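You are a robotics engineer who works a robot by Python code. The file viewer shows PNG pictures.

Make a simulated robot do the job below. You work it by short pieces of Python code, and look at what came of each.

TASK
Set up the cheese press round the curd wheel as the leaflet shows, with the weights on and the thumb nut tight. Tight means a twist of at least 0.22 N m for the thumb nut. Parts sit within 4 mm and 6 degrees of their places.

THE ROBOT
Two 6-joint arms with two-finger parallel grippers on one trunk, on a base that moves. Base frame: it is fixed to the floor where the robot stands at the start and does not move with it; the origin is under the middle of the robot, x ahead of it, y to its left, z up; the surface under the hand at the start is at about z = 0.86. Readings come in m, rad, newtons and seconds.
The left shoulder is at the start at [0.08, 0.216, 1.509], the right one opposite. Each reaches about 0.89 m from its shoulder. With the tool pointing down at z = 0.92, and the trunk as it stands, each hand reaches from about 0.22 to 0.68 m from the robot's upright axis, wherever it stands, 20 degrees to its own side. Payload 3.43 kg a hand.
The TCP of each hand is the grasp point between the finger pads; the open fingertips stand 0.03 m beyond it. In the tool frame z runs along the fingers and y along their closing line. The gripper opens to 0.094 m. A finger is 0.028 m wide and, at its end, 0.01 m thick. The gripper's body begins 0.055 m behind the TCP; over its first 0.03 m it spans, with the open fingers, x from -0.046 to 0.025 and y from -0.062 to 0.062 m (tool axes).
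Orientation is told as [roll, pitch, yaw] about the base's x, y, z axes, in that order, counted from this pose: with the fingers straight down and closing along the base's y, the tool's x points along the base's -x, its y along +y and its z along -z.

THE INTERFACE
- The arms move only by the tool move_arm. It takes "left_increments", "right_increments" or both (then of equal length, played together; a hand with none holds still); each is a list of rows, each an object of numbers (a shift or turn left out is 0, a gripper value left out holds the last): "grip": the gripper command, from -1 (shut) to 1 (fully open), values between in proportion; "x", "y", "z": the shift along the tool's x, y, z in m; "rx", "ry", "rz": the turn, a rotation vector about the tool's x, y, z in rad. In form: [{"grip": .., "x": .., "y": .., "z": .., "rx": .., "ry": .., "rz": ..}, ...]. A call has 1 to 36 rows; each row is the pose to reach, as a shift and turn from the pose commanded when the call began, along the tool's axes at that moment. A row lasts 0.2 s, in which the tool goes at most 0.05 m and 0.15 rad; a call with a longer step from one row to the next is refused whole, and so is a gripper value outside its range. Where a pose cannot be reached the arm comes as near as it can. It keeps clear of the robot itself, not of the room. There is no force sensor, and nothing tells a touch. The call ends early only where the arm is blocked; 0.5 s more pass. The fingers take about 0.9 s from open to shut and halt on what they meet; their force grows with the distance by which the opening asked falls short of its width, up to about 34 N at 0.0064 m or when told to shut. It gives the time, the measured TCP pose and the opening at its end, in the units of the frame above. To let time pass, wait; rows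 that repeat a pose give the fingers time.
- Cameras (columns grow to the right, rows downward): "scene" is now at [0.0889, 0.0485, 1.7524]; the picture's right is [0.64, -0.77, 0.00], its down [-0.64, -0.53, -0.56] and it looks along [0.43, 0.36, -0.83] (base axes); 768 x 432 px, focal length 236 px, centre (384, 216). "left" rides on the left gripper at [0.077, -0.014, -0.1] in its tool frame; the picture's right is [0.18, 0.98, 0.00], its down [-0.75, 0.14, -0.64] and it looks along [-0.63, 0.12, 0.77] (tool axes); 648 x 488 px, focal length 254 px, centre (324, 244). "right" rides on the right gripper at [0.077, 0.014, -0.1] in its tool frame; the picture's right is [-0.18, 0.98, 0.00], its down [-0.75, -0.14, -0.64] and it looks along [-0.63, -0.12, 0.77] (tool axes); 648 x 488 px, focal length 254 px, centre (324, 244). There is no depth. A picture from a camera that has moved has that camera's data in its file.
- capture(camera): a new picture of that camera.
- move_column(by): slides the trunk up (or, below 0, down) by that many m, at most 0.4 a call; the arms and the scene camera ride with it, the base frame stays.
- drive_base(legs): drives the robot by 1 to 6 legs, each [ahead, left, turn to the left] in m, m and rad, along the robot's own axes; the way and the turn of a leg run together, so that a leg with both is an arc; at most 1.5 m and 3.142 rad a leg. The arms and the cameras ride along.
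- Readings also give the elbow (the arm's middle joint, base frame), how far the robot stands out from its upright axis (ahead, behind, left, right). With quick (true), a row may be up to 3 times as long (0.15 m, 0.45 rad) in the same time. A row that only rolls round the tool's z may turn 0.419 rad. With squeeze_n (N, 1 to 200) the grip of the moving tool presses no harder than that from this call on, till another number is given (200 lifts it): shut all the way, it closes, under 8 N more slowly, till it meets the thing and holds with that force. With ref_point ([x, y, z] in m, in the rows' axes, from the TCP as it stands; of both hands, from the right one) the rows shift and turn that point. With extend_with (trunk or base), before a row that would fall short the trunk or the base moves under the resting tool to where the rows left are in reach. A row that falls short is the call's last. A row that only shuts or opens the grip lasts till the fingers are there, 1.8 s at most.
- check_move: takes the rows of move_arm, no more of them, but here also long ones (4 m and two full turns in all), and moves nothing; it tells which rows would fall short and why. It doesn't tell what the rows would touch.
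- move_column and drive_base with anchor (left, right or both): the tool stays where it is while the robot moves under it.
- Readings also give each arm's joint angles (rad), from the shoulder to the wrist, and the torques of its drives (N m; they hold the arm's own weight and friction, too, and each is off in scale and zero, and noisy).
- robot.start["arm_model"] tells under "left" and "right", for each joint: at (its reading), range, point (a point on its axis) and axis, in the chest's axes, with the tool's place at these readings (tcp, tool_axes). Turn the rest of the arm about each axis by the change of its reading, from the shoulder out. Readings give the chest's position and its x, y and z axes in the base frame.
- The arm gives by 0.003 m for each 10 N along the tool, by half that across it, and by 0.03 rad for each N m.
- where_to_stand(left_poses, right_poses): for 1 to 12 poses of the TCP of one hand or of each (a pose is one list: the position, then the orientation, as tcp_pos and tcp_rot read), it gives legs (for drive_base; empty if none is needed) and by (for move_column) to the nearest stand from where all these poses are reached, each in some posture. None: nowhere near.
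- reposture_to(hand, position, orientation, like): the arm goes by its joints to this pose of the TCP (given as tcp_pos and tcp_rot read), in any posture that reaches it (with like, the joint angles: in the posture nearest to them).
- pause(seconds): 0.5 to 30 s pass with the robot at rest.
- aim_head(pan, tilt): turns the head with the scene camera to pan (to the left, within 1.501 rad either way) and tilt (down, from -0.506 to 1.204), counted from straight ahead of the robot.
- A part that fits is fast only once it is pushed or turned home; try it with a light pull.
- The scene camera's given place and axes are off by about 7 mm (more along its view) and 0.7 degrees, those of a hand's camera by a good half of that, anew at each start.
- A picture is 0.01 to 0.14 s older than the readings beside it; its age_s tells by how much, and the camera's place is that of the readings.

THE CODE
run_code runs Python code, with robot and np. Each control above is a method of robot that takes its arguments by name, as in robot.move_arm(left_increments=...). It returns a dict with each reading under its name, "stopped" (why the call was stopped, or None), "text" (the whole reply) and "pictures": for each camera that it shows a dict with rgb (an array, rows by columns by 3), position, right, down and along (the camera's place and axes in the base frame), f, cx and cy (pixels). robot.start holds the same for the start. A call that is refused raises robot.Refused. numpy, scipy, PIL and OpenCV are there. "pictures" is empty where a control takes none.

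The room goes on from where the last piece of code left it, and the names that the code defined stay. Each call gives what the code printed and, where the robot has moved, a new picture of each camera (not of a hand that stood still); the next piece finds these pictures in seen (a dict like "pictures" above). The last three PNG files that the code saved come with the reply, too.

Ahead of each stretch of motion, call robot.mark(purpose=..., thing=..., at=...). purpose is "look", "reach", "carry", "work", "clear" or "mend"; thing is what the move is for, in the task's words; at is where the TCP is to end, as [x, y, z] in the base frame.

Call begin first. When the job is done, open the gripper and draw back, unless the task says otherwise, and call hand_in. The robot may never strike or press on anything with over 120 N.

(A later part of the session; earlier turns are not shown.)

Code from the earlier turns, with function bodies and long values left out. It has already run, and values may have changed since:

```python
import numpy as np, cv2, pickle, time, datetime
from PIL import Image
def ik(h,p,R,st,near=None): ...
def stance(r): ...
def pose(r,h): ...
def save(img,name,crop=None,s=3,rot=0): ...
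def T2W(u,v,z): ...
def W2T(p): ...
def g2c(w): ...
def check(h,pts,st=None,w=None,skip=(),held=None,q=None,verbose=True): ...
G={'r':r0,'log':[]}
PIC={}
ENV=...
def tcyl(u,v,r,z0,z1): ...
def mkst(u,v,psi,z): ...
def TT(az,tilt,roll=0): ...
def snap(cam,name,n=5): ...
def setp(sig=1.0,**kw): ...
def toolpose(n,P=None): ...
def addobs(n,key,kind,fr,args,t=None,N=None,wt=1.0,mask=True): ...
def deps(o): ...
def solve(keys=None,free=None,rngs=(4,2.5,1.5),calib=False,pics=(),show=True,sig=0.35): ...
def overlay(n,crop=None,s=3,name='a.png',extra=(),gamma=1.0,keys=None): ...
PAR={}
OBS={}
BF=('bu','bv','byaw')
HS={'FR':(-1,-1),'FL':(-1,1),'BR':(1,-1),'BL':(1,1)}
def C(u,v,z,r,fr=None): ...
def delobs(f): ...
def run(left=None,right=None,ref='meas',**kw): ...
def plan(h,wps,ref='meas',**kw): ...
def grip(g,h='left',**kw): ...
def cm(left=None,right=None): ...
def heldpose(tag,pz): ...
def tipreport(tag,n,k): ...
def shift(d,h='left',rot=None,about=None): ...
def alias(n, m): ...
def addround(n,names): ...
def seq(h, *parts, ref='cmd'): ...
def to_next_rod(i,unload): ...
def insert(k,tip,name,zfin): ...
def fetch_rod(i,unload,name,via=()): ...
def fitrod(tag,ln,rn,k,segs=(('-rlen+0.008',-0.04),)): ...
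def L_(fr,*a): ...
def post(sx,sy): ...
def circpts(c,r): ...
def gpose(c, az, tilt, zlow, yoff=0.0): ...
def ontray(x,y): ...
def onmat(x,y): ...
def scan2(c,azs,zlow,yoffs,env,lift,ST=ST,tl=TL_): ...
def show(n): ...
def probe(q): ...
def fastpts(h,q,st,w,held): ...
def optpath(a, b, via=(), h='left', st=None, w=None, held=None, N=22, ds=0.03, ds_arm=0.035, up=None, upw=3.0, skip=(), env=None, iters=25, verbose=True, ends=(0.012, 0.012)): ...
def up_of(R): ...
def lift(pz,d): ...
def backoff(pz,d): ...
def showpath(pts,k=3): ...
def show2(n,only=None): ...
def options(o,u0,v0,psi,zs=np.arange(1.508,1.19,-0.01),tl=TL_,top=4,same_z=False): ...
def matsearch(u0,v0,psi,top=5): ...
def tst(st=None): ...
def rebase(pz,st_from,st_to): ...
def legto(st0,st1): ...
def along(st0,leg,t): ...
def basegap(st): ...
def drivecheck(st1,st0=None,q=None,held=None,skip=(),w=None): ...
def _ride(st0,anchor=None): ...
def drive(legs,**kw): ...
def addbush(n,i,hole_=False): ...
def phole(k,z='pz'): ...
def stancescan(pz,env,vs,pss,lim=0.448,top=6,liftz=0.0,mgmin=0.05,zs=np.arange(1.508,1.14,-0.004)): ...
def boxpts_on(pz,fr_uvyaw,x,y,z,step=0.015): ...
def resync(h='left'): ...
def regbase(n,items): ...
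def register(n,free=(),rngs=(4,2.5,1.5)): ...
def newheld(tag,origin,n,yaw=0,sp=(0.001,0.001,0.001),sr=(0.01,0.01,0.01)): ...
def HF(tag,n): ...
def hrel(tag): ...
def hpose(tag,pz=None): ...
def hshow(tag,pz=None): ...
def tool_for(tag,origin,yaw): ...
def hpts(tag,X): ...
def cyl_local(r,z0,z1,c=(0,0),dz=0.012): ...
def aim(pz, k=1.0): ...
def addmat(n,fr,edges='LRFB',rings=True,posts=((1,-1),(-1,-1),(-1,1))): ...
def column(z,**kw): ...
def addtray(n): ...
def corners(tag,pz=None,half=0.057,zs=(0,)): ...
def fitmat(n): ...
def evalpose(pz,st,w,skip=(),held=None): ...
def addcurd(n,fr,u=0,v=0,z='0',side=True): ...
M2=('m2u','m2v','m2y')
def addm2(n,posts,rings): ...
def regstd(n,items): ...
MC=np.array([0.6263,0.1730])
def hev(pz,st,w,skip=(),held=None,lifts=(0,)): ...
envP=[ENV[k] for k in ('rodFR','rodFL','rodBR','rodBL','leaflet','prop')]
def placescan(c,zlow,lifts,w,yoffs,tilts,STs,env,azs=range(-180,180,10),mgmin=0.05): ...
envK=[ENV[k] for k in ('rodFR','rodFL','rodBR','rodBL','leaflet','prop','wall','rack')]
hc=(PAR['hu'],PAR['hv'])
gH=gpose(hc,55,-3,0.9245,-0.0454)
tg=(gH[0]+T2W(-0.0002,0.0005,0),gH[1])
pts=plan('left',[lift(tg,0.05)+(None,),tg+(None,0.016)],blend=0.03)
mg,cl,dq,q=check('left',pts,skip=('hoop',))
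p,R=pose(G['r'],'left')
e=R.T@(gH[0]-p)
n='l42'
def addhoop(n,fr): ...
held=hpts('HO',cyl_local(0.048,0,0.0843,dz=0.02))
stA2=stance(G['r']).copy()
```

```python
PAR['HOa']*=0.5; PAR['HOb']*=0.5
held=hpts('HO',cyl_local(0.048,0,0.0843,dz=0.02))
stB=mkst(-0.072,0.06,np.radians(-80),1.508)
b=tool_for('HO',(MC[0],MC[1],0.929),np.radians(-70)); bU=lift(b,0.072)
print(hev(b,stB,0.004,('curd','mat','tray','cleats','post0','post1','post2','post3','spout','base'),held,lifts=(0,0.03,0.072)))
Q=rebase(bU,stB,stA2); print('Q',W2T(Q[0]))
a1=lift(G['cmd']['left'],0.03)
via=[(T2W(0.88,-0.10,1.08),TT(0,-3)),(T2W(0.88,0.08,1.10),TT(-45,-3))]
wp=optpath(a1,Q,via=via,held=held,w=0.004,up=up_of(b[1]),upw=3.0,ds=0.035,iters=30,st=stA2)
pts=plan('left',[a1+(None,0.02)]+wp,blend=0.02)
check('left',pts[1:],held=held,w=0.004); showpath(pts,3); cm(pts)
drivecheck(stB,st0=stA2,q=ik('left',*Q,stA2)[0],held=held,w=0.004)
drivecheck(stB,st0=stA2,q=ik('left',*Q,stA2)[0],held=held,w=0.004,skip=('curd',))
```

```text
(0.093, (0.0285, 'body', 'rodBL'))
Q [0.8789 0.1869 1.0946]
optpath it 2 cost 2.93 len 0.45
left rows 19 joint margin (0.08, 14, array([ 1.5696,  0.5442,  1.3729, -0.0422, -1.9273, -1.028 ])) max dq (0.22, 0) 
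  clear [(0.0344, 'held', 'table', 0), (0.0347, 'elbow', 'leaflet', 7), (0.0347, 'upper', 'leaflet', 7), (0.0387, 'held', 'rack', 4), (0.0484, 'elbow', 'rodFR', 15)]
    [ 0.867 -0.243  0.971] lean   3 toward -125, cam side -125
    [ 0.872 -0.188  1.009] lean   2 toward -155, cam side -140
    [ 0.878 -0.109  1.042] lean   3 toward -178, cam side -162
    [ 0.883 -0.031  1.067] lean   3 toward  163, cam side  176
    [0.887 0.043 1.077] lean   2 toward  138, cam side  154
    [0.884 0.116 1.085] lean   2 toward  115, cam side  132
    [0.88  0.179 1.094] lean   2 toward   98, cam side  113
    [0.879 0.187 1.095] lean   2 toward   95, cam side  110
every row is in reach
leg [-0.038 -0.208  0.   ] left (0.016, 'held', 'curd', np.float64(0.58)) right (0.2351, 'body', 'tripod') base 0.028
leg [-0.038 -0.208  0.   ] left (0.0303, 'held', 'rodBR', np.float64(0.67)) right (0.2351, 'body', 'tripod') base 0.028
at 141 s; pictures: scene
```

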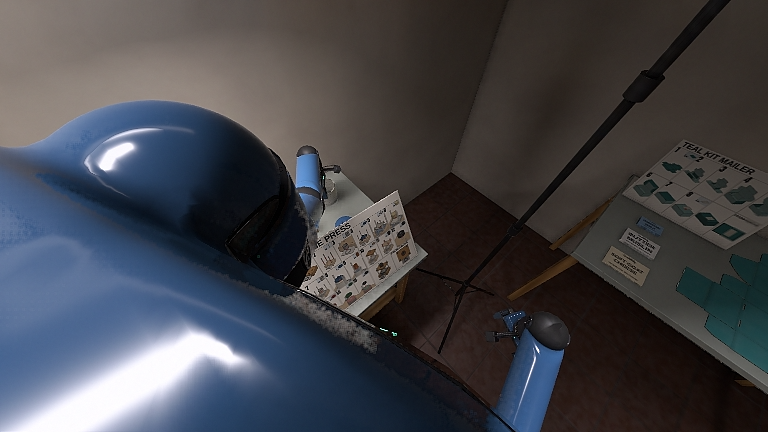

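```python
robot.mark(purpose='carry',thing='hoop',at=[float(x) for x in b[0]])
r=run(left=pts)
snap('left','l43'); n='l43'
def addhoop(n,fr):
    addobs(n,'h_to','circ',fr,(0,0,'hh','hR'),N=90); addobs(n,'h_ti','circ',fr,(0,0,'hh','hri'),N=90); addobs(n,'h_bo','circ',fr,(0,0,0,'hR'),(110,215)); addobs(n,'h_bi','circ',fr,(0,0,0,'hri'),(-110,20))
addhoop(n,HF('HO',n)); solve(lambda k:k[0]==n and k[1][:2]=='h_',free=['HO'+k for k in 'xyzab'],rngs=(3,1.5,1.0)); hshow('HO',n)
overlay(n,(120,60,360,290),5,'a.png')
```

```text
left T [0.8798 0.1836 1.0932] vs aim mm [ 0.8 -3.3 -1.4] vs cmd [ 0.8 -3.3 -1.4] rot mrad [ 1.6 -1.9  1.3] w 0.0038 chest z 1.508 t 145.1
edges 165 median |res| px 0.13 bad: []
HOa=-0.0031(1.4)  HOb=0.0000(1.0)  HOx=-0.0043(0.1)  HOy=-0.0457(0.1)  HOz=0.0936(0.2)
HO origin [0.8383 0.1676 0.9989] axis lean (u,v) mrad [-9.3  5.4] yaw -1.2195
at 145 s; pictures: scene, left, a.png
```

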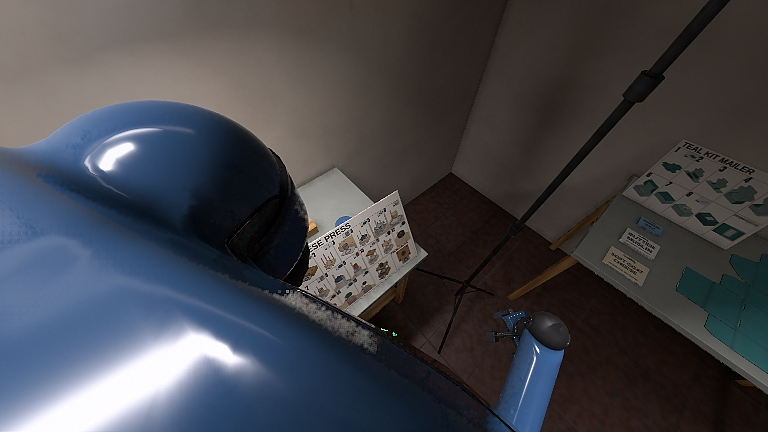

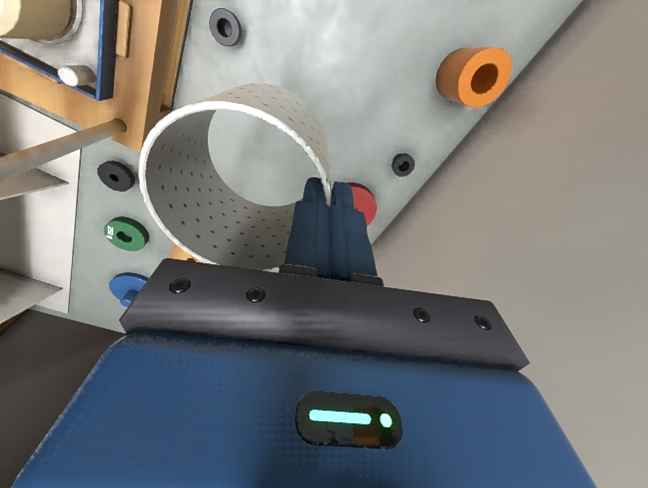

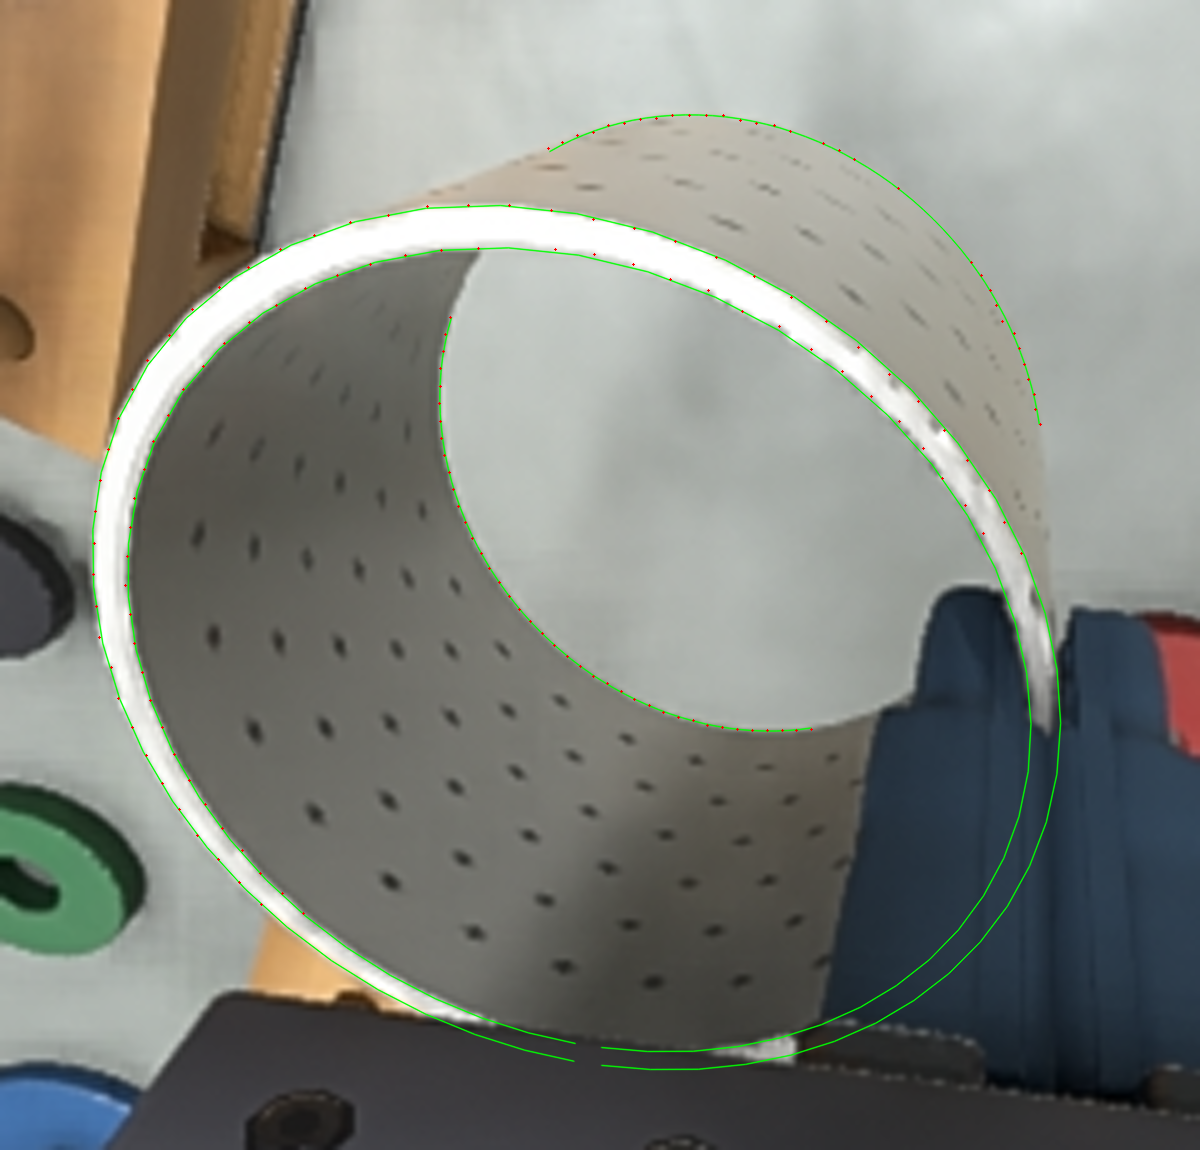

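```python
for k,e in (('sp',('spu','spv','spz','spr')),('b3',('b3u','b3v','bsz','bsR')),('b2',('b2u','b2v','bsz','bsR')),('gr',('gru','grv','grz','grr')),('n',('nu','nv','nz','nr'))): addobs(n,k,'circ',None,e)
addobs(n,'bB','line',BF,('bx','-0.09','bz','bx','0.01','bz')); addobs(n,'bR','line',BF,('0.0','-by','bz','0.08','-by','bz'))
solve(lambda k:k[0]==n and k[1][:2]!='h_',free=[],pics=[n]); print([round(PAR[n+'_%d'%i]*1000,1) for i in range(6)]); hshow('HO',n)
o=hpose('HO',n)[0]; d=MC-o[:2]; s0=stance(G['r']); s1=s0.copy(); s1[:2]+=T2W(d[0],d[1],0)[:2]
held=hpts('HO',cyl_local(0.048,0,0.0843,dz=0.02))
leg,cl,gap=drivecheck(s1,held=held,w=0.004)
assert cl>0.01
r=drive([leg]); resync(); hshow('HO')
snap('left','l44'); save(PIC['l44'],'a.png',(0,0,648,340),2)
```

```text
edges 237 median |res| px 0.22 bad: []

[-0.3, 0.2, -0.2, -0.4, 0.1, -0.5]
HO origin [0.8381 0.1679 0.9987] axis lean (u,v) mrad [-9.1  5.7] yaw -1.2200
leg [-0.042 -0.208  0.   ] left (0.0139, 'held', 'curd', np.float64(0.58)) right (0.2354, 'body', 'tripod') base 0.028
stance [ -0.0773   0.0648 -80.0249   1.508 ] left T [0.6634 0.1904 1.0956] vs cmd [ 0.7 -2.7  1. ] [ 4.3 -0.5  1.3] t 147.5
HO origin [0.6219 0.1747 1.0012] axis lean (u,v) mrad [-8.8  2.5] yaw -1.2208
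at 147 s; pictures: scene, right, left, a.png
```

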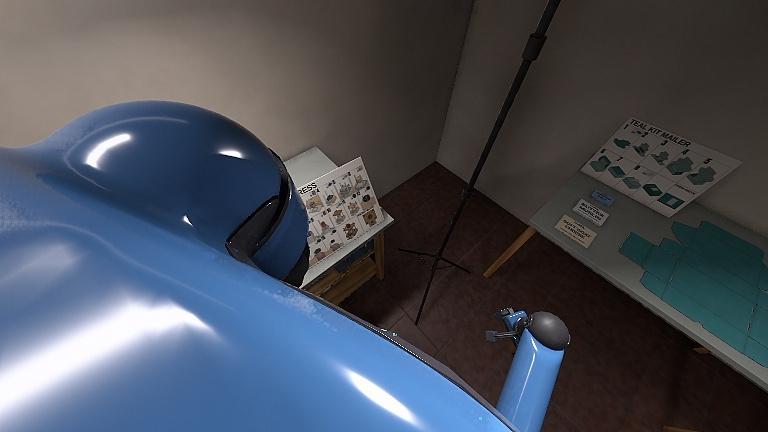

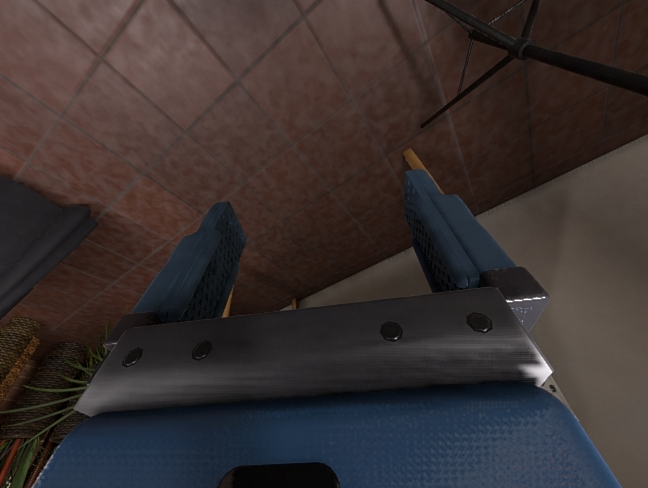

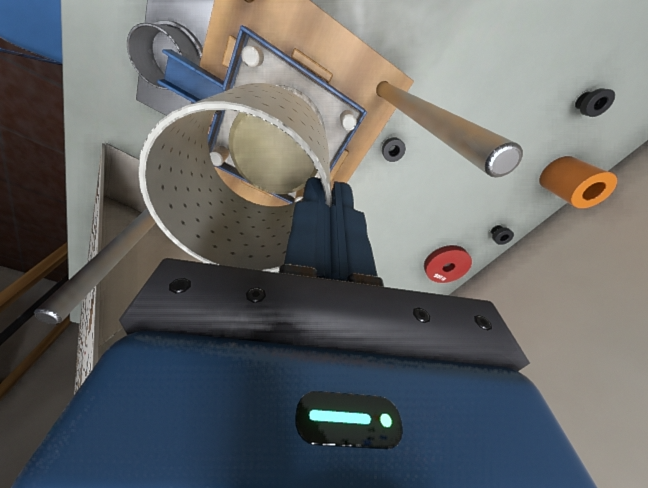

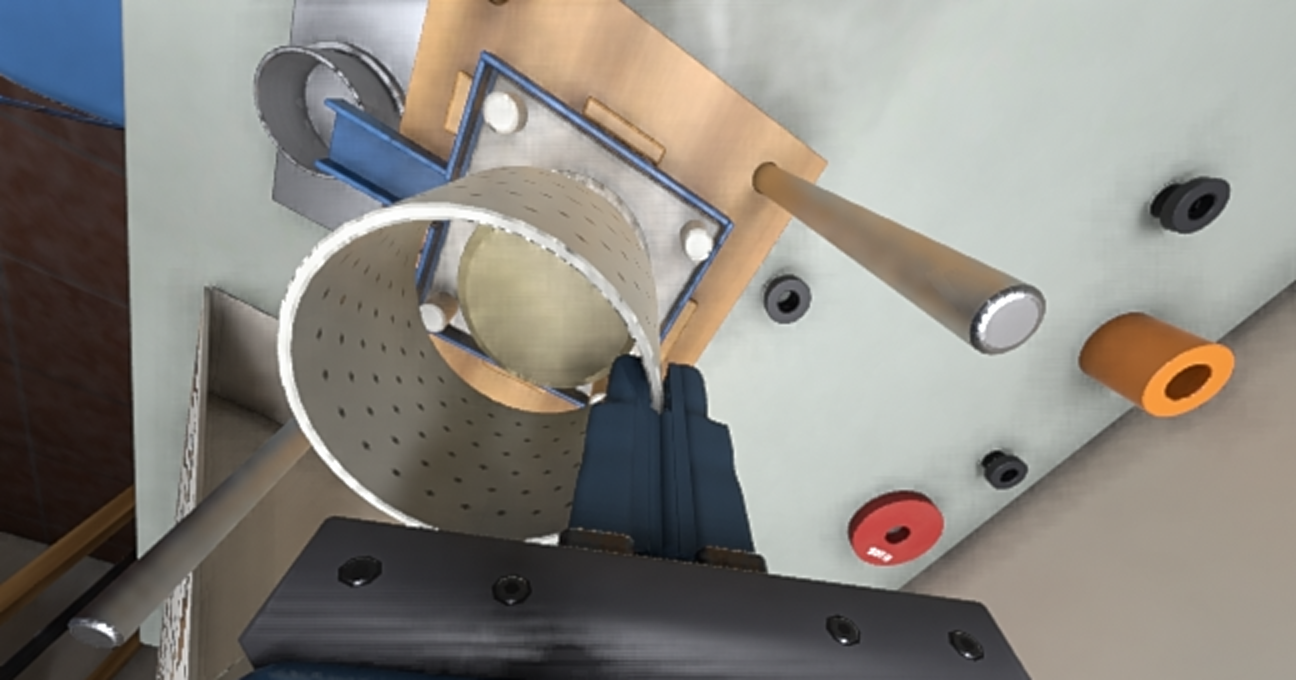

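```python
n='l44'
for k,e in (('sp',('spu','spv','spz','spr')),('b3',('b3u','b3v','bsz','bsR')),('b2',('b2u','b2v','bsz','bsR')),('b1',('b1u','b1v','bsz','bsR')),('red',('redu','redv','redz','redr'))): addobs(n,k,'circ',None,e)
addobs(n,'bB','line',BF,('bx','-0.03','bz','bx','0.07','bz')); addobs(n,'bL','line',BF,('-0.04','by','bz','bx','by','bz')); addobs(n,'bF','line',BF,('-bx','0.02','bz','-bx','0.07','bz'))
solve(lambda k:k[0]==n,free=[],pics=[n]); print([round(PAR[n+'_%d'%i]*1000,1) for i in range(6)])
for sx,sy in ((-1,1),(1,1),(-1,-1)): addobs(n,'Mpt%d%d'%(sx,sy),'arc',M2,('%d*mp'%sx,'%d*mp'%sy,'m2z+mph-0.0004','mpr'),(90,270))
addobs(n,'ML','line',M2,('-0.04','ma','m2z+mt','0.04','ma','m2z+mt'),wt=0.3)
PAR['c2u'],PAR['c2v'],PAR['c2z']=0.6266,0.1727,0.9345
addobs(n,'c_sh','circ',None,('c2u','c2v','c2z+cuh-cuc','cur'),(150,265))
solve(lambda k:k[0] in('l38','l39','l40','l44') and k[1][0]=='M',free=['m2u','m2v','m2y','m2z'])
solve(lambda k:k[0] in('l40','l44') and k[1] in('c_sh','c_far','c_top'),free=['c2u','c2v','c2z'])
addhoop(n,HF('HO',n)); delobs(lambda k:k[0]==n and k[1] in('h_bo',)); solve(lambda k:k[0] in('l43',n) and k[1][:2]=='h_',free=['HO'+k for k in 'xyzab'],rngs=(1.5,1.0)); hshow('HO',n)
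overlay(n,(130,0,540,230),3.2,'a.png',extra=[C('%d*hx'%HS[k][0],'%d*hy'%HS[k][1],1.1205,'rr',BF) for k in ('BL',)]+[C(0,0,'m2z+mt',0.0425,M2)])
```

```text
edges 235 median |res| px 0.21 bad: []

[0.0, 0.1, -0.4, -0.4, -1.6, -0.6]
edges 272 median |res| px 0.51 bad: [(('l38', 'MF'), 40, 0.8), (('l39', 'Mps-11-1'), 6, 0.7), (('l44', 'ML'), 33, 0.7)]
m2u=0.6264(0.0)  m2v=0.1734(0.0)  m2y=0.0024(0.7)  m2z=0.9228(0.1)
edges 140 median |res| px 0.30 bad: []
c2u=0.6273(0.1)  c2v=0.1727(0.1)  c2z=0.9351(0.2)
edges 294 median |res| px 0.14 bad: []
HOa=-0.0029(1.1)  HOb=0.0002(0.8)  HOx=-0.0044(0.1)  HOy=-0.0457(0.1)  HOz=0.0937(0.1)
HO origin [0.6221 0.1746 1.0007] axis lean (u,v) mrad [-10.8   4.2] yaw -1.2206
at 147 s; pictures: a.png
```

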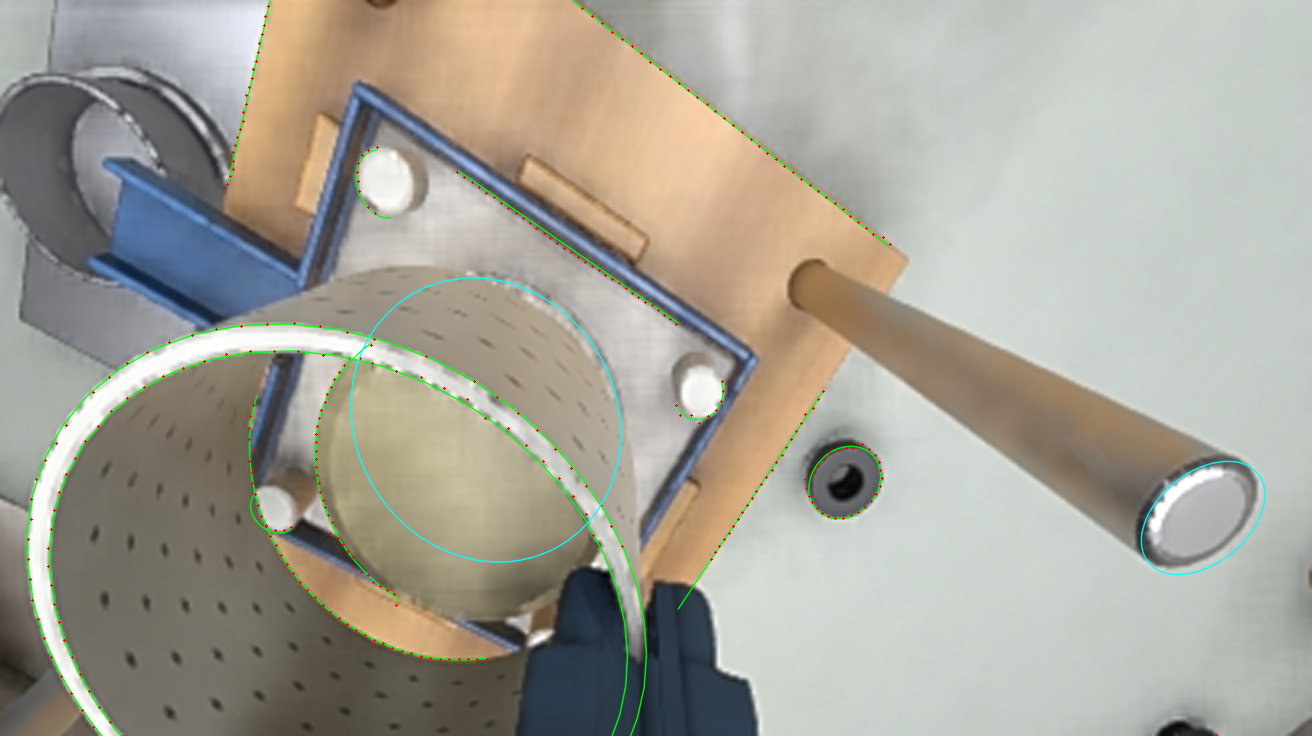

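```python
src='''
def corr(pz,n):
    p,R=toolpose(n); pc,Rc=G['cmd']['left']
    return pz[0]+(pc-p),(pz[1]@R.T)@Rc
def regn(n,f=lambda k:True):
    solve(lambda k:k[0]==n and f(k[1]),free=[],pics=[n],show=False); ks=[k for k in OBS if k[0]==n and f(k[1])]; r=np.concatenate([OBS[k]['res'] for k in ks])
    print('registered',n,len(r),'edges, med %.2f'%np.median(np.abs(r)),[round(PAR[n+'_%d'%i]*1000,1) for i in range(6)],'bad',[k[1] for k in ks if len(OBS[k]['res']) and np.median(np.abs(OBS[k]['res']))>0.7])
RND={'sp':('spu','spv','spz','spr'),'b1':('b1u','b1v','bsz','bsR'),'b2':('b2u','b2v','bsz','bsR'),'b3':('b3u','b3v','bsz','bsR'),'b4':('b4u','b4v','bsz','bsR'),'red':('redu','redv','redz','redr'),'gr':('gru','grv','grz','grr'),'nut':('nu','nv','nz','nr'),'bl':('blu','blv','blz','blr'),'fo':('fu','fv','fz','fr_')}
def rounds(n,*ks):
    for k in ks: addobs(n,k,'circ',None,RND[k])
def bedge(n,e,a,b,fr=None,z='bz',X='bx',Y='by',key='b'):
    args={'F':('-'+X,a,z,'-'+X,b,z),'B':(X,a,z,X,b,z),'L':(a,Y,z,b,Y,z),'R':(a,'-'+Y,z,b,'-'+Y,z)}[e]; addobs(n,key+e,'line',fr or BF,args)
'''
open('lib11.py','a').write(src); exec(src)
MC=np.array([0.6265,0.1732]); yH=np.radians(-70)
b=tool_for('HO',(MC[0],MC[1],0.9294),yH)
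t0=corr(lift(b,0.062),'l44'); t1=corr(lift(b,0.014),'l44')
pts=plan('left',[t0+(None,0.008),t1+(None,0.014)],blend=0.004)
check('left',pts,held=held,w=0.004,skip=('curd','mat','tray','cleats'))
r=run(left=pts); hshow('HO')
snap('left','l45'); n='l45'
rounds(n,'sp','b3','b2','b1','red'); bedge(n,'B',0.0,0.07); bedge(n,'L',0.0,0.088); bedge(n,'F',0.03,0.06); regn(n); hshow('HO',n)
overlay(n,(100,0,648,290),2.4,'a.png',extra=[C(0,0,'m2z+mt',0.0435,M2),C(0,0,0,'hR',HF('HO',n))])
```

```text
left rows 6 joint margin (0.111, 0, array([ 1.6907,  0.5827,  1.319 , -0.0494, -1.8966, -1.5276])) max dq (0.04, 0) 
  clear [(0.0111, 'held', 'post0', 4), (0.0112, 'held', 'post2', 4), (0.0117, 'held', 'post1', 4), (0.0118, 'held', 'post3', 4), (0.0171, 'held', 'spout', 5)]
left T [0.6714 0.1884 1.036 ] vs aim mm [ 2.9 -1.2 -1.5] vs cmd [ 2.9 -1.2 -1.5] rot mrad [ 3.8 -6.1  2.8] w 0.0038 chest z 1.5087 t 149.2
HO origin [0.6294 0.1733 0.9417] axis lean (u,v) mrad [-3.4 -4.2] yaw -1.2196
registered l45 165 edges, med 0.17 [-0.3, -0.0, -0.1, -0.8, -1.4, -1.1] bad []
HO origin [0.6292 0.1732 0.9417] axis lean (u,v) mrad [-3.7 -1.8] yaw -1.2204
at 149 s; pictures: scene, left, a.png
```

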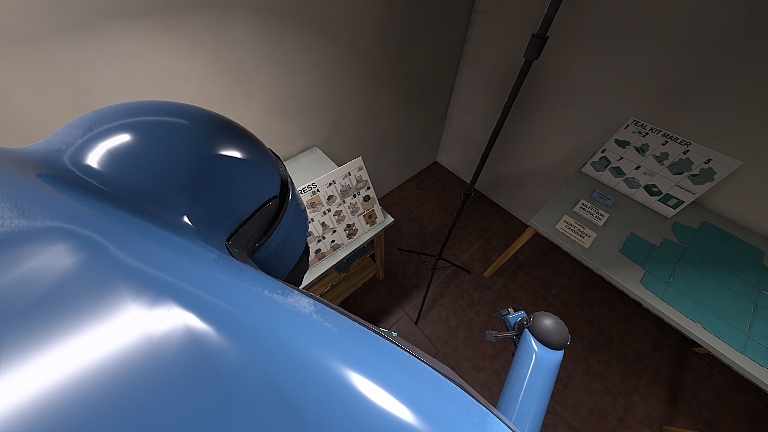

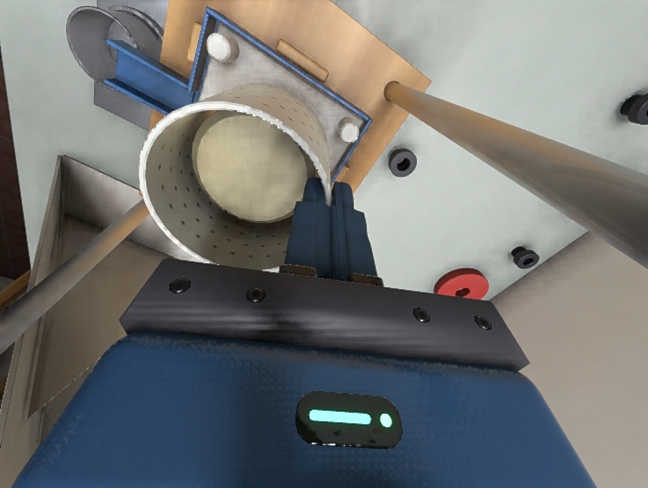

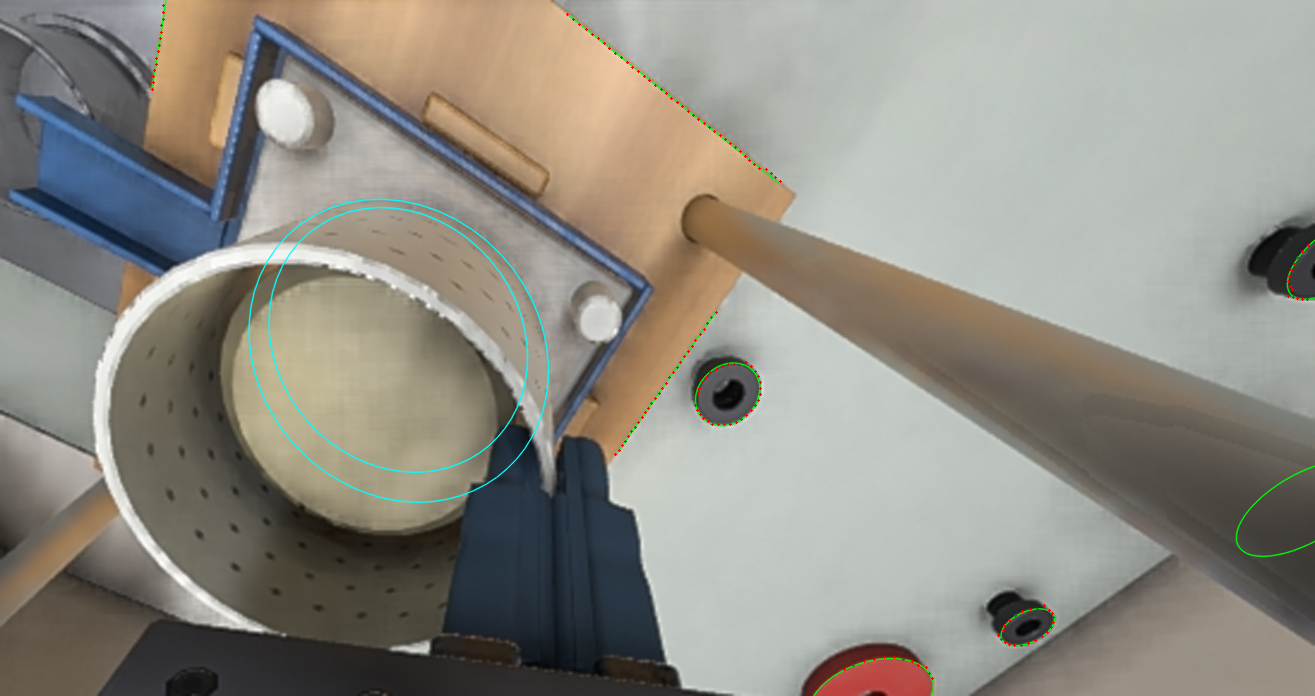

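```python
t0=corr(lift(b,0.0075),'l45'); t1=corr(lift(b,-0.0008),'l45')
pts=plan('left',[t0+(None,0.003),t1+(None,0.004)],blend=0.002); print(len(pts))
r=run(left=pts); hshow('HO'); print(G['r']['left_joint torques'],G['log'][-2]['left_joint torques'])
snap('left','l46'); n='l46'
rounds(n,'b3','b2','red'); bedge(n,'B',0.0,0.07); bedge(n,'L',0.02,0.088); bedge(n,'F',0.03,0.05); regn(n)
addhoop(n,HF('HO',n)); delobs(lambda k:k[0]==n and k[1] in('h_bi',)); solve(lambda k:k[0]==n and k[1][:2]=='h_',free=['HO'+k for k in 'xyzab'],rngs=(2.5,1.5,1.0)); hshow('HO',n)
overlay(n,(100,0,448,290),3.4,'a.png')
```

```text
4
left T [0.6692 0.1893 1.0237] vs aim mm [ 3.  -0.4 -0.5] vs cmd [ 3.  -0.4 -0.5] rot mrad [-0.5 -4.6  3.5] w 0.0038 chest z 1.5087 t 150.3
HO origin [0.6267 0.1736 0.9297] axis lean (u,v) mrad [1.8 2. ] yaw -1.2203
[-0.72, 16.68, 0.04, 6.65, -0.1, -0.16, 0.01] [-0.79, 17.21, 0.0, 7.0, -0.06, -0.19, 0.04]
registered l46 141 edges, med 0.19 [-1.0, -0.0, -0.2, 0.4, -1.6, -0.8] bad []
edges 133 median |res| px 0.14 bad: []
HOa=-0.0005(2.0)  HOb=0.0029(1.2)  HOx=-0.0042(0.1)  HOy=-0.0456(0.2)  HOz=0.0937(0.2)
HO origin [0.6258 0.174  0.9296] axis lean (u,v) mrad [0.4 0.5] yaw -1.2204
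at 150 s; pictures: scene, left, a.png
```

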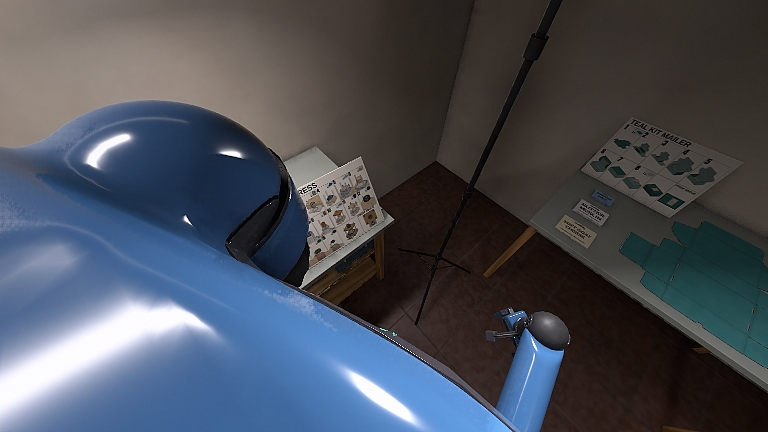

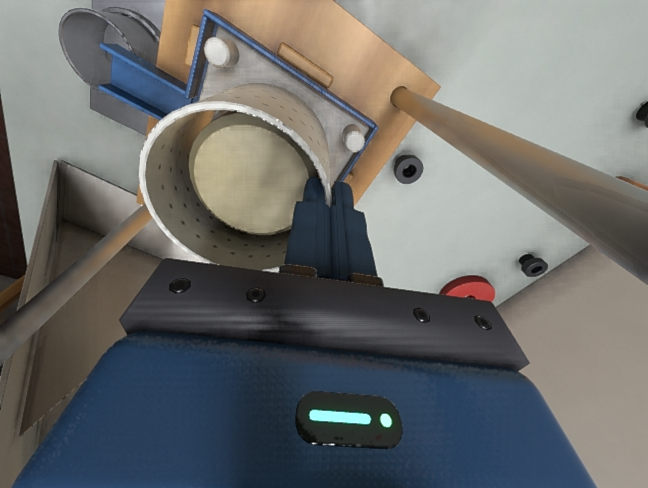

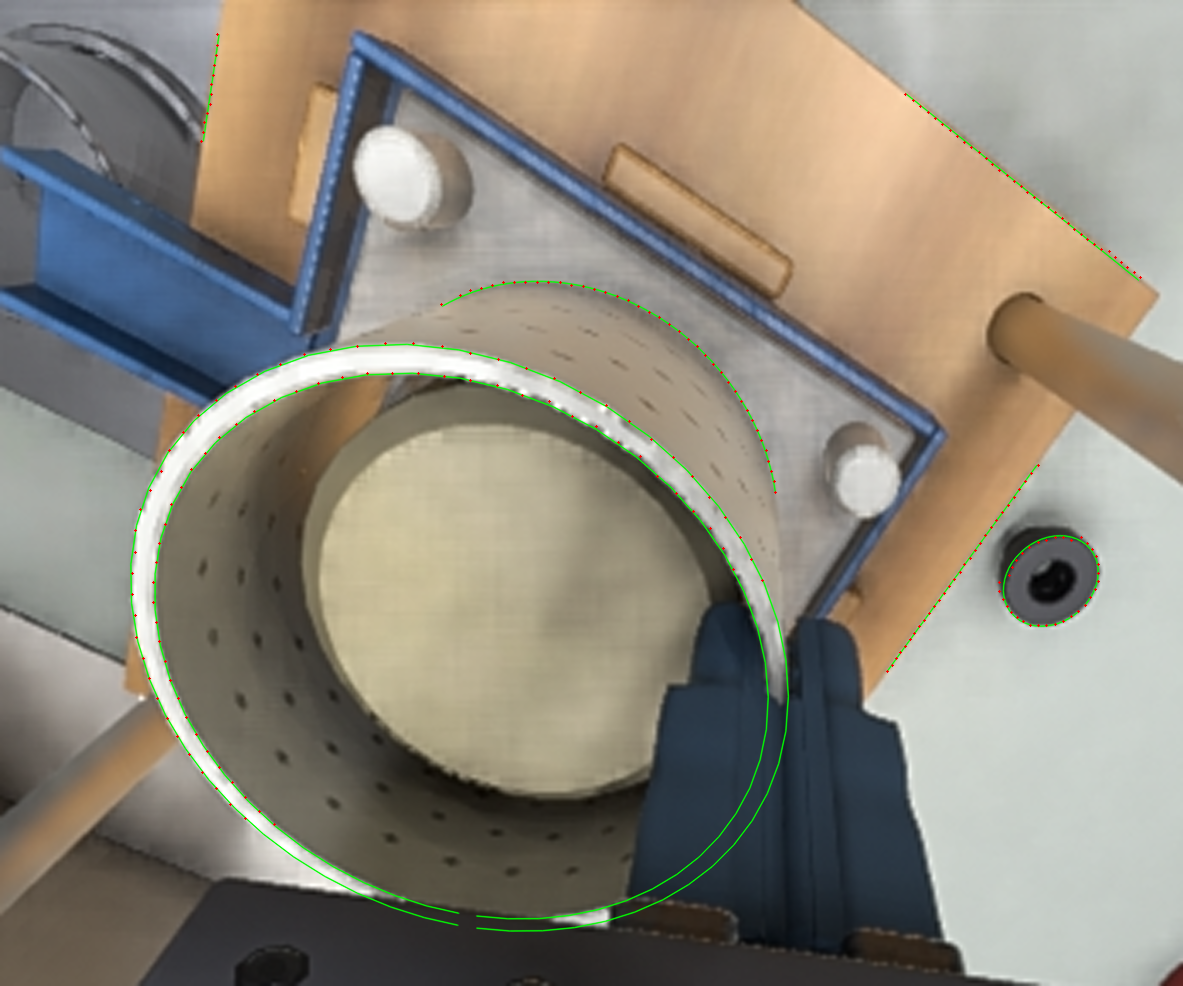

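```python
HC=np.array([0.6260,0.1738]); ENV['hoop']=tcyl(HC[0],HC[1],0.048,0.929,1.0137)
fc=(PAR['fu'],PAR['fv'])
S2=np.array([mkst(u,v,np.radians(ps),1.508) for u in np.arange(0.143,0.04,-0.01) for v in np.arange(0.02,0.18,0.01) for ps in (-80,)]); T2=np.array([tst(s) for s in S2])
tl=(-22,-19,-16,-13,13,16,19,22)
oG=placescan(fc,0.880,(0,0.02),0.036,(0,),tl,S2,envK,mgmin=0.04)
oF=placescan(HC,1.005,(0,0.042),0.032,(0,),tl,S2,envP,mgmin=0.04)
best=[]
from collections import defaultdict
A=defaultdict(list);B=defaultdict(list)
for o in oG: A[o[2],o[5]].append(o)
for o in oF: B[o[2],o[5]].append(o)
for k in A:
    if k in B:
        a=max(A[k]); b_=max(B[k]); best.append((min(a[0],b_[0]),k[0],T2[k[1]][:2].round(3).tolist(),(float(a[0]),float(a[1]),a[4]),(float(b_[0]),float(b_[1]),b_[4])))
for x in sorted(best,reverse=True)[:14]: print(x)
```

```text
(np.float64(0.0237), -16, [0.103, 0.1], (0.0237, 0.06, 0), (0.0249, 0.05, -110))
(np.float64(0.0236), -16, [0.093, 0.1], (0.0236, 0.04, 10), (0.0304, 0.05, -120))
(np.float64(0.0236), -19, [0.103, 0.08], (0.0259, 0.05, 0), (0.0236, 0.04, -110))
(np.float64(0.0236), -19, [0.103, 0.07], (0.0263, 0.05, -10), (0.0236, 0.05, -110))
(np.float64(0.0236), -19, [0.103, 0.06], (0.0243, 0.05, -30), (0.0236, 0.06, -110))
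(np.float64(0.0236), -19, [0.093, 0.08], (0.0253, 0.04, 10), (0.0236, 0.07, -110))
(np.float64(0.0231), -16, [0.103, 0.09], (0.0231, 0.06, -10), (0.0249, 0.06, -110))
(np.float64(0.0229), -19, [0.093, 0.05], (0.0229, 0.06, -10), (0.0236, 0.09, -110))
(np.float64(0.0227), -19, [0.093, 0.06], (0.0227, 0.06, 0), (0.0236, 0.09, -110))
(np.float64(0.0227), -19, [0.083, 0.03], (0.0227, 0.04, -20), (0.0236, 0.09, -110))
(np.float64(0.0225), -19, [0.083, 0.06], (0.0225, 0.05, 10), (0.0245, 0.05, -140))
(np.float64(0.0222), -19, [0.083, 0.08], (0.0222, 0.04, 20), (0.0236, 0.1, -110))
(np.float64(0.0221), 13, [0.093, 0.1], (0.0221, 0.05, 170), (0.0262, 0.04, 10))
(np.float64(0.0221), -13, [0.093, 0.1], (0.0221, 0.05, -10), (0.0365, 0.06, -130))
at 150 s; pictures: none, as the robot has not moved
```

```python
stF=mkst(0.098,0.09,np.radians(-80),1.508)
gF=gpose(fc,0,-16,0.880); print(hev(gF,stF,0.04,('follower','knob',('fing','table')),lifts=(0,0.02,0.05)))
for az in (-105,-115,-125): print(az,hev(gpose(HC,az,-16,1.005),stF,0.032,('hoop','curd'),lifts=(0,0.042)))
a0=G['cmd']['left']; a1=lift(a0,0.058)
pts=seq('left',('g',g2c(0.022)),('m',[a1+(None,0.025)],{}))
pts=[(p,R,g2c(0.022)) for p,R,g in pts]
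mg,cl,dq,q=check('left',pts,skip=('hoop','curd'))
leg,cl2,gap=drivecheck(stF,q=q,w=0.022)
```

```text
(0.067, (0.0189, 'elbow', 'leaflet'))
-105 (0.039, (0.0196, 'body', 'rodBR'))
-115 (0.058, (0.0295, 'body', 'rodBR'))
-125 (0.037, (0.03, 'wrist', 'rodFR'))
left rows 5 joint margin (0.122, 4, array([ 1.6916,  0.5749,  1.3072, -0.0515, -1.8846, -1.5305])) max dq (0.06, 2) 
  clear [(0.0275, 'body', 'rodBL', 0), (0.032, 'wrist', 'rodBL', 0), (0.0359, 'cam', 'rodBL', 0), (0.0389, 'cam', 'rodFL', 0), (0.0402, 'fing', 'post0', 0)]
leg [0.004 0.175 0.   ] left (0.0321, 'body', 'rodBL', np.float64(0.0)) right (0.2844, 'body', 'tripod') base 0.068
at 150 s; pictures: none, as the robot has not moved
```

```python
stF=mkst(0.099,0.098,np.radians(-80),1.508)
robot.mark(purpose='clear',thing='hoop',at=[float(x) for x in a1[0]])
r=run(left=pts)
snap('left','l47')
assert not r.get('stopped')
leg,cl2,gap=drivecheck(stF,w=0.022); assert cl2>0.02
robot.mark(purpose='reach',thing='follower',at=[float(x) for x in gF[0]])
r=drive([leg]); resync()
snap('left','l48')
n='l47'; rounds(n,'sp','b3','b2','b1','red'); bedge(n,'B',0.0,0.07); bedge(n,'L',-0.03,0.088); bedge(n,'F',0.03,0.06); regn(n)
setp(h2u=(HC[0],0.002),h2v=(HC[1],0.002),h2z=(1.0137,0.001))
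addobs(n,'H_to','circ',None,('h2u','h2v','h2z','hR'),N=90); addobs(n,'H_ti','circ',None,('h2u','h2v','h2z','hri'),N=90); addobs(n,'H_bo','arc',None,('h2u','h2v','h2z-hh','hR'),(-50,50))
solve(lambda k:k[0]==n and k[1][:2]=='H_',free=['h2u','h2v','h2z'],rngs=(2,1.5,1))
overlay(n,(130,0,540,260),3.2,'a.png')
```

```text
left T [0.6692 0.1892 1.082 ] vs aim mm [ 3.  -0.6 -0.2] vs cmd [ 3.  -0.6 -0.2] rot mrad [2.8 0.9 2.7] w 0.0216 chest z 1.5087 t 152.2
leg [-0.004  0.177  0.   ] left (0.0334, 'body', 'rodBL', np.float64(0.0)) right (0.2903, 'body', 'tripod') base 0.067
stance [  0.0921   0.095  -80.195    1.5091] left T [0.8369 0.2192 1.0839] vs cmd [3.5 0.6 1.3] [ 3.5 -1.   3.6] t 154.2
registered l47 228 edges, med 0.16 [-0.4, 1.0, -1.2, 0.1, -1.0, 0.7] bad []
edges 184 median |res| px 0.14 bad: []
h2u=0.6262(0.1)  h2v=0.1741(0.1)  h2z=1.0136(0.2)
at 154 s; pictures: scene, right, left, a.png
```

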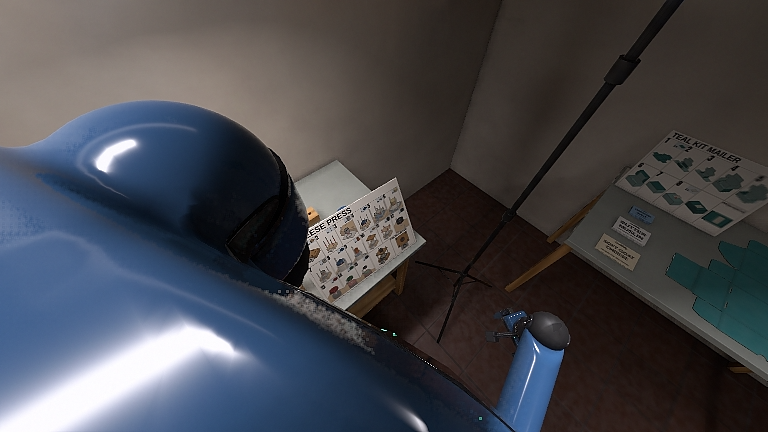

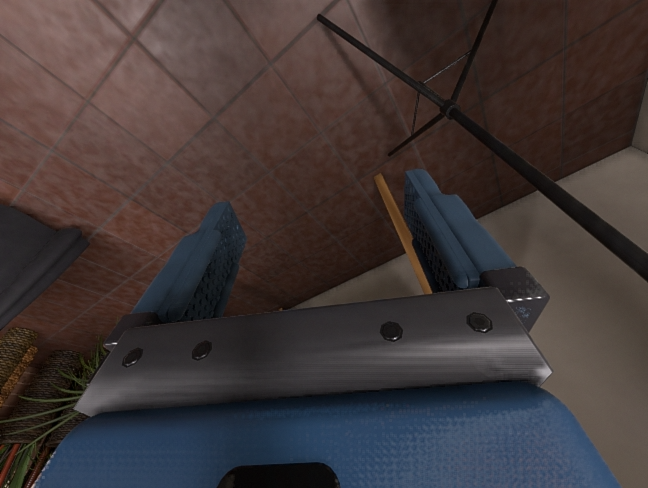

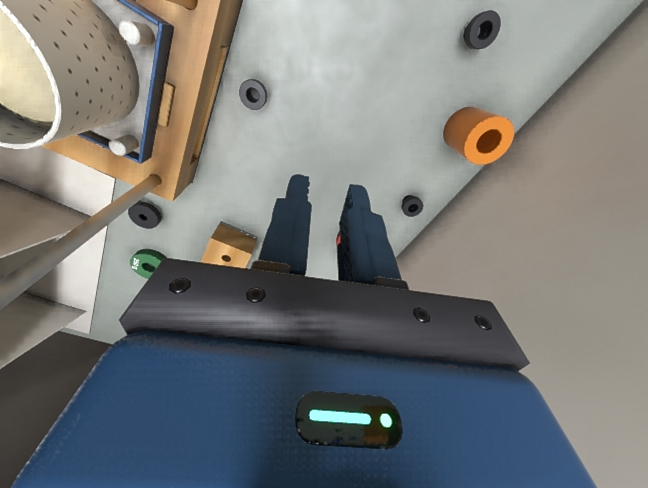

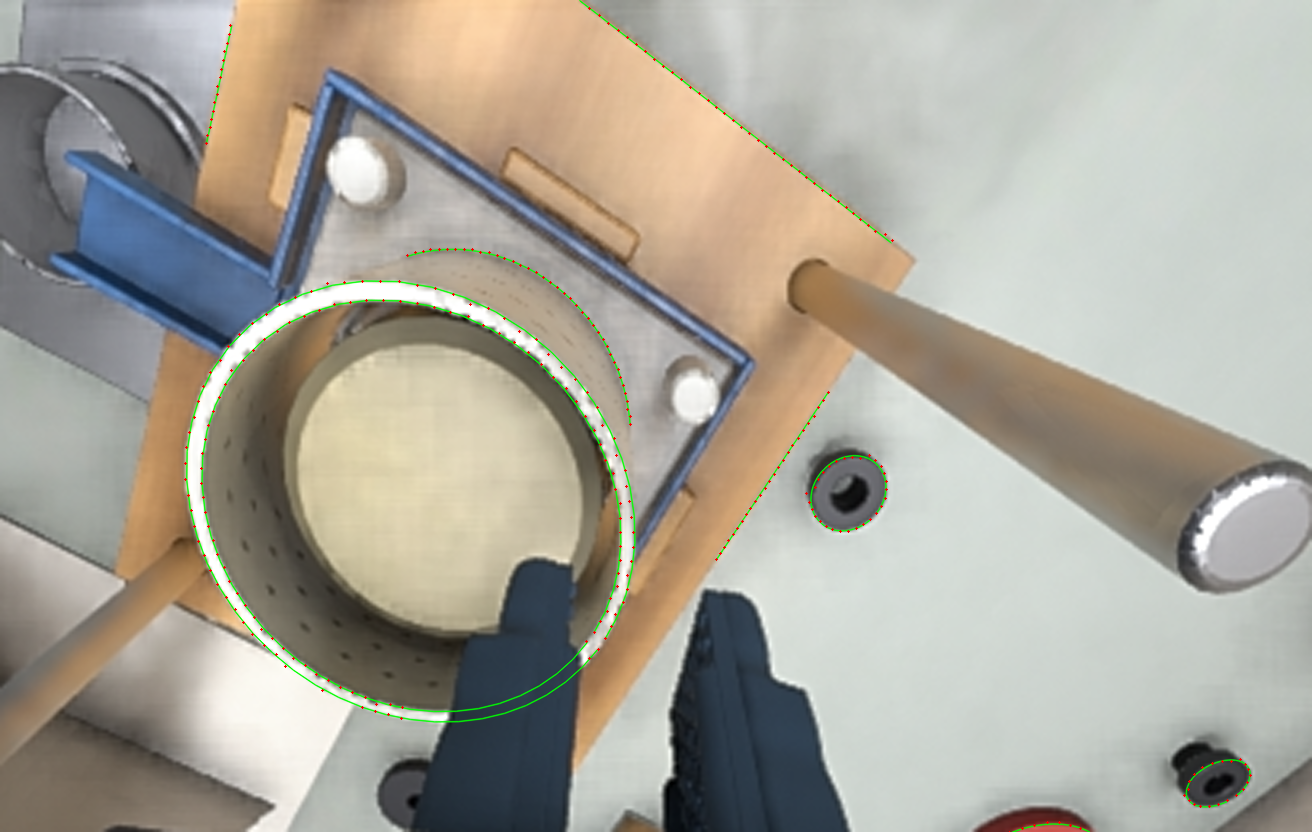

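```python
HC=np.array([0.6262,0.1741])
n='l48'; rounds(n,'sp','b3','b2','b1','nut'); bedge(n,'B',-0.09,0.06); addobs(n,'H_to','circ',None,('h2u','h2v','h2z','hR'),(-90,60)); regn(n)
st=stance(G['r']).copy(); st[3]=1.508
for tilt in (-13,-15,-17,-19):
    pk=[(hev(gpose(fc,az,tilt,0.881),st,0.04,('follower','knob',('fing','table')),lifts=(0,0.02)),az) for az in range(-30,35,5)]
    pl=[(hev(gpose(HC,az,tilt,1.006),st,0.032,('hoop','curd'),lifts=(0,0.042)),az) for az in range(-140,-90,5)]
    print(tilt,[(a,x[0],x[1][0],x[1][1]) for x,a in pk if x[0]>0.035 and x[1][0]>0.015]); print('    ',[(a,x[0],x[1][0]) for x,a in pl if x[0]>0.04 and x[1][0]>0.02])
```

```text
registered l48 246 edges, med 0.23 [0.7, 0.6, -1.5, -0.4, -0.5, 0.5] bad []
-13 [(-25, 0.039, 0.021, 'elbow'), (-20, 0.046, 0.0201, 'elbow'), (-15, 0.057, 0.0188, 'elbow'), (-10, 0.07, 0.0172, 'elbow'), (-5, 0.086, 0.0151, 'elbow')]
     [(-140, 0.06, 0.0351), (-135, 0.065, 0.0357), (-130, 0.071, 0.0369), (-125, 0.062, 0.0365), (-120, 0.048, 0.0334)]
-15 [(0, 0.044, 0.0219, 'elbow'), (5, 0.067, 0.0184, 'elbow')]
     [(-135, 0.045, 0.0335), (-130, 0.052, 0.0331), (-125, 0.06, 0.0331), (-120, 0.07, 0.0334), (-115, 0.06, 0.0295), (-110, 0.041, 0.0248)]
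-17 [(10, 0.038, 0.0234, 'elbow'), (15, 0.07, 0.0183, 'elbow')]
     [(-125, 0.043, 0.0285), (-120, 0.054, 0.0289), (-115, 0.066, 0.0291), (-110, 0.064, 0.0249)]
-19 [(20, 0.054, 0.0208, 'elbow')]
     [(-115, 0.052, 0.0253), (-110, 0.067, 0.024)]
at 154 s; pictures: none, as the robot has not moved
```

```python
print('smallest J4 used',min((l['left_joint angles'][3],l['t'],l['chest position'][2]) for l in G['log'] if 'left_joint angles' in l))
ims=[]
for n in ['s0','r0','l0','r1','r2','r3','s2','s3','s4','s5','r9','r11']:
    im=cv2.resize(PIC[n]['rgb'],(486,330)); cv2.putText(im,n,(10,320),0,1,(255,255,0),2); ims.append(im)
Image.fromarray(np.vstack([np.hstack(ims[i:i+4]) for i in (0,4,8)])).save('a.png')
```

```text
smallest J4 used (0.496, 108.3, 1.5087)
at 154 s; pictures: a.png
```

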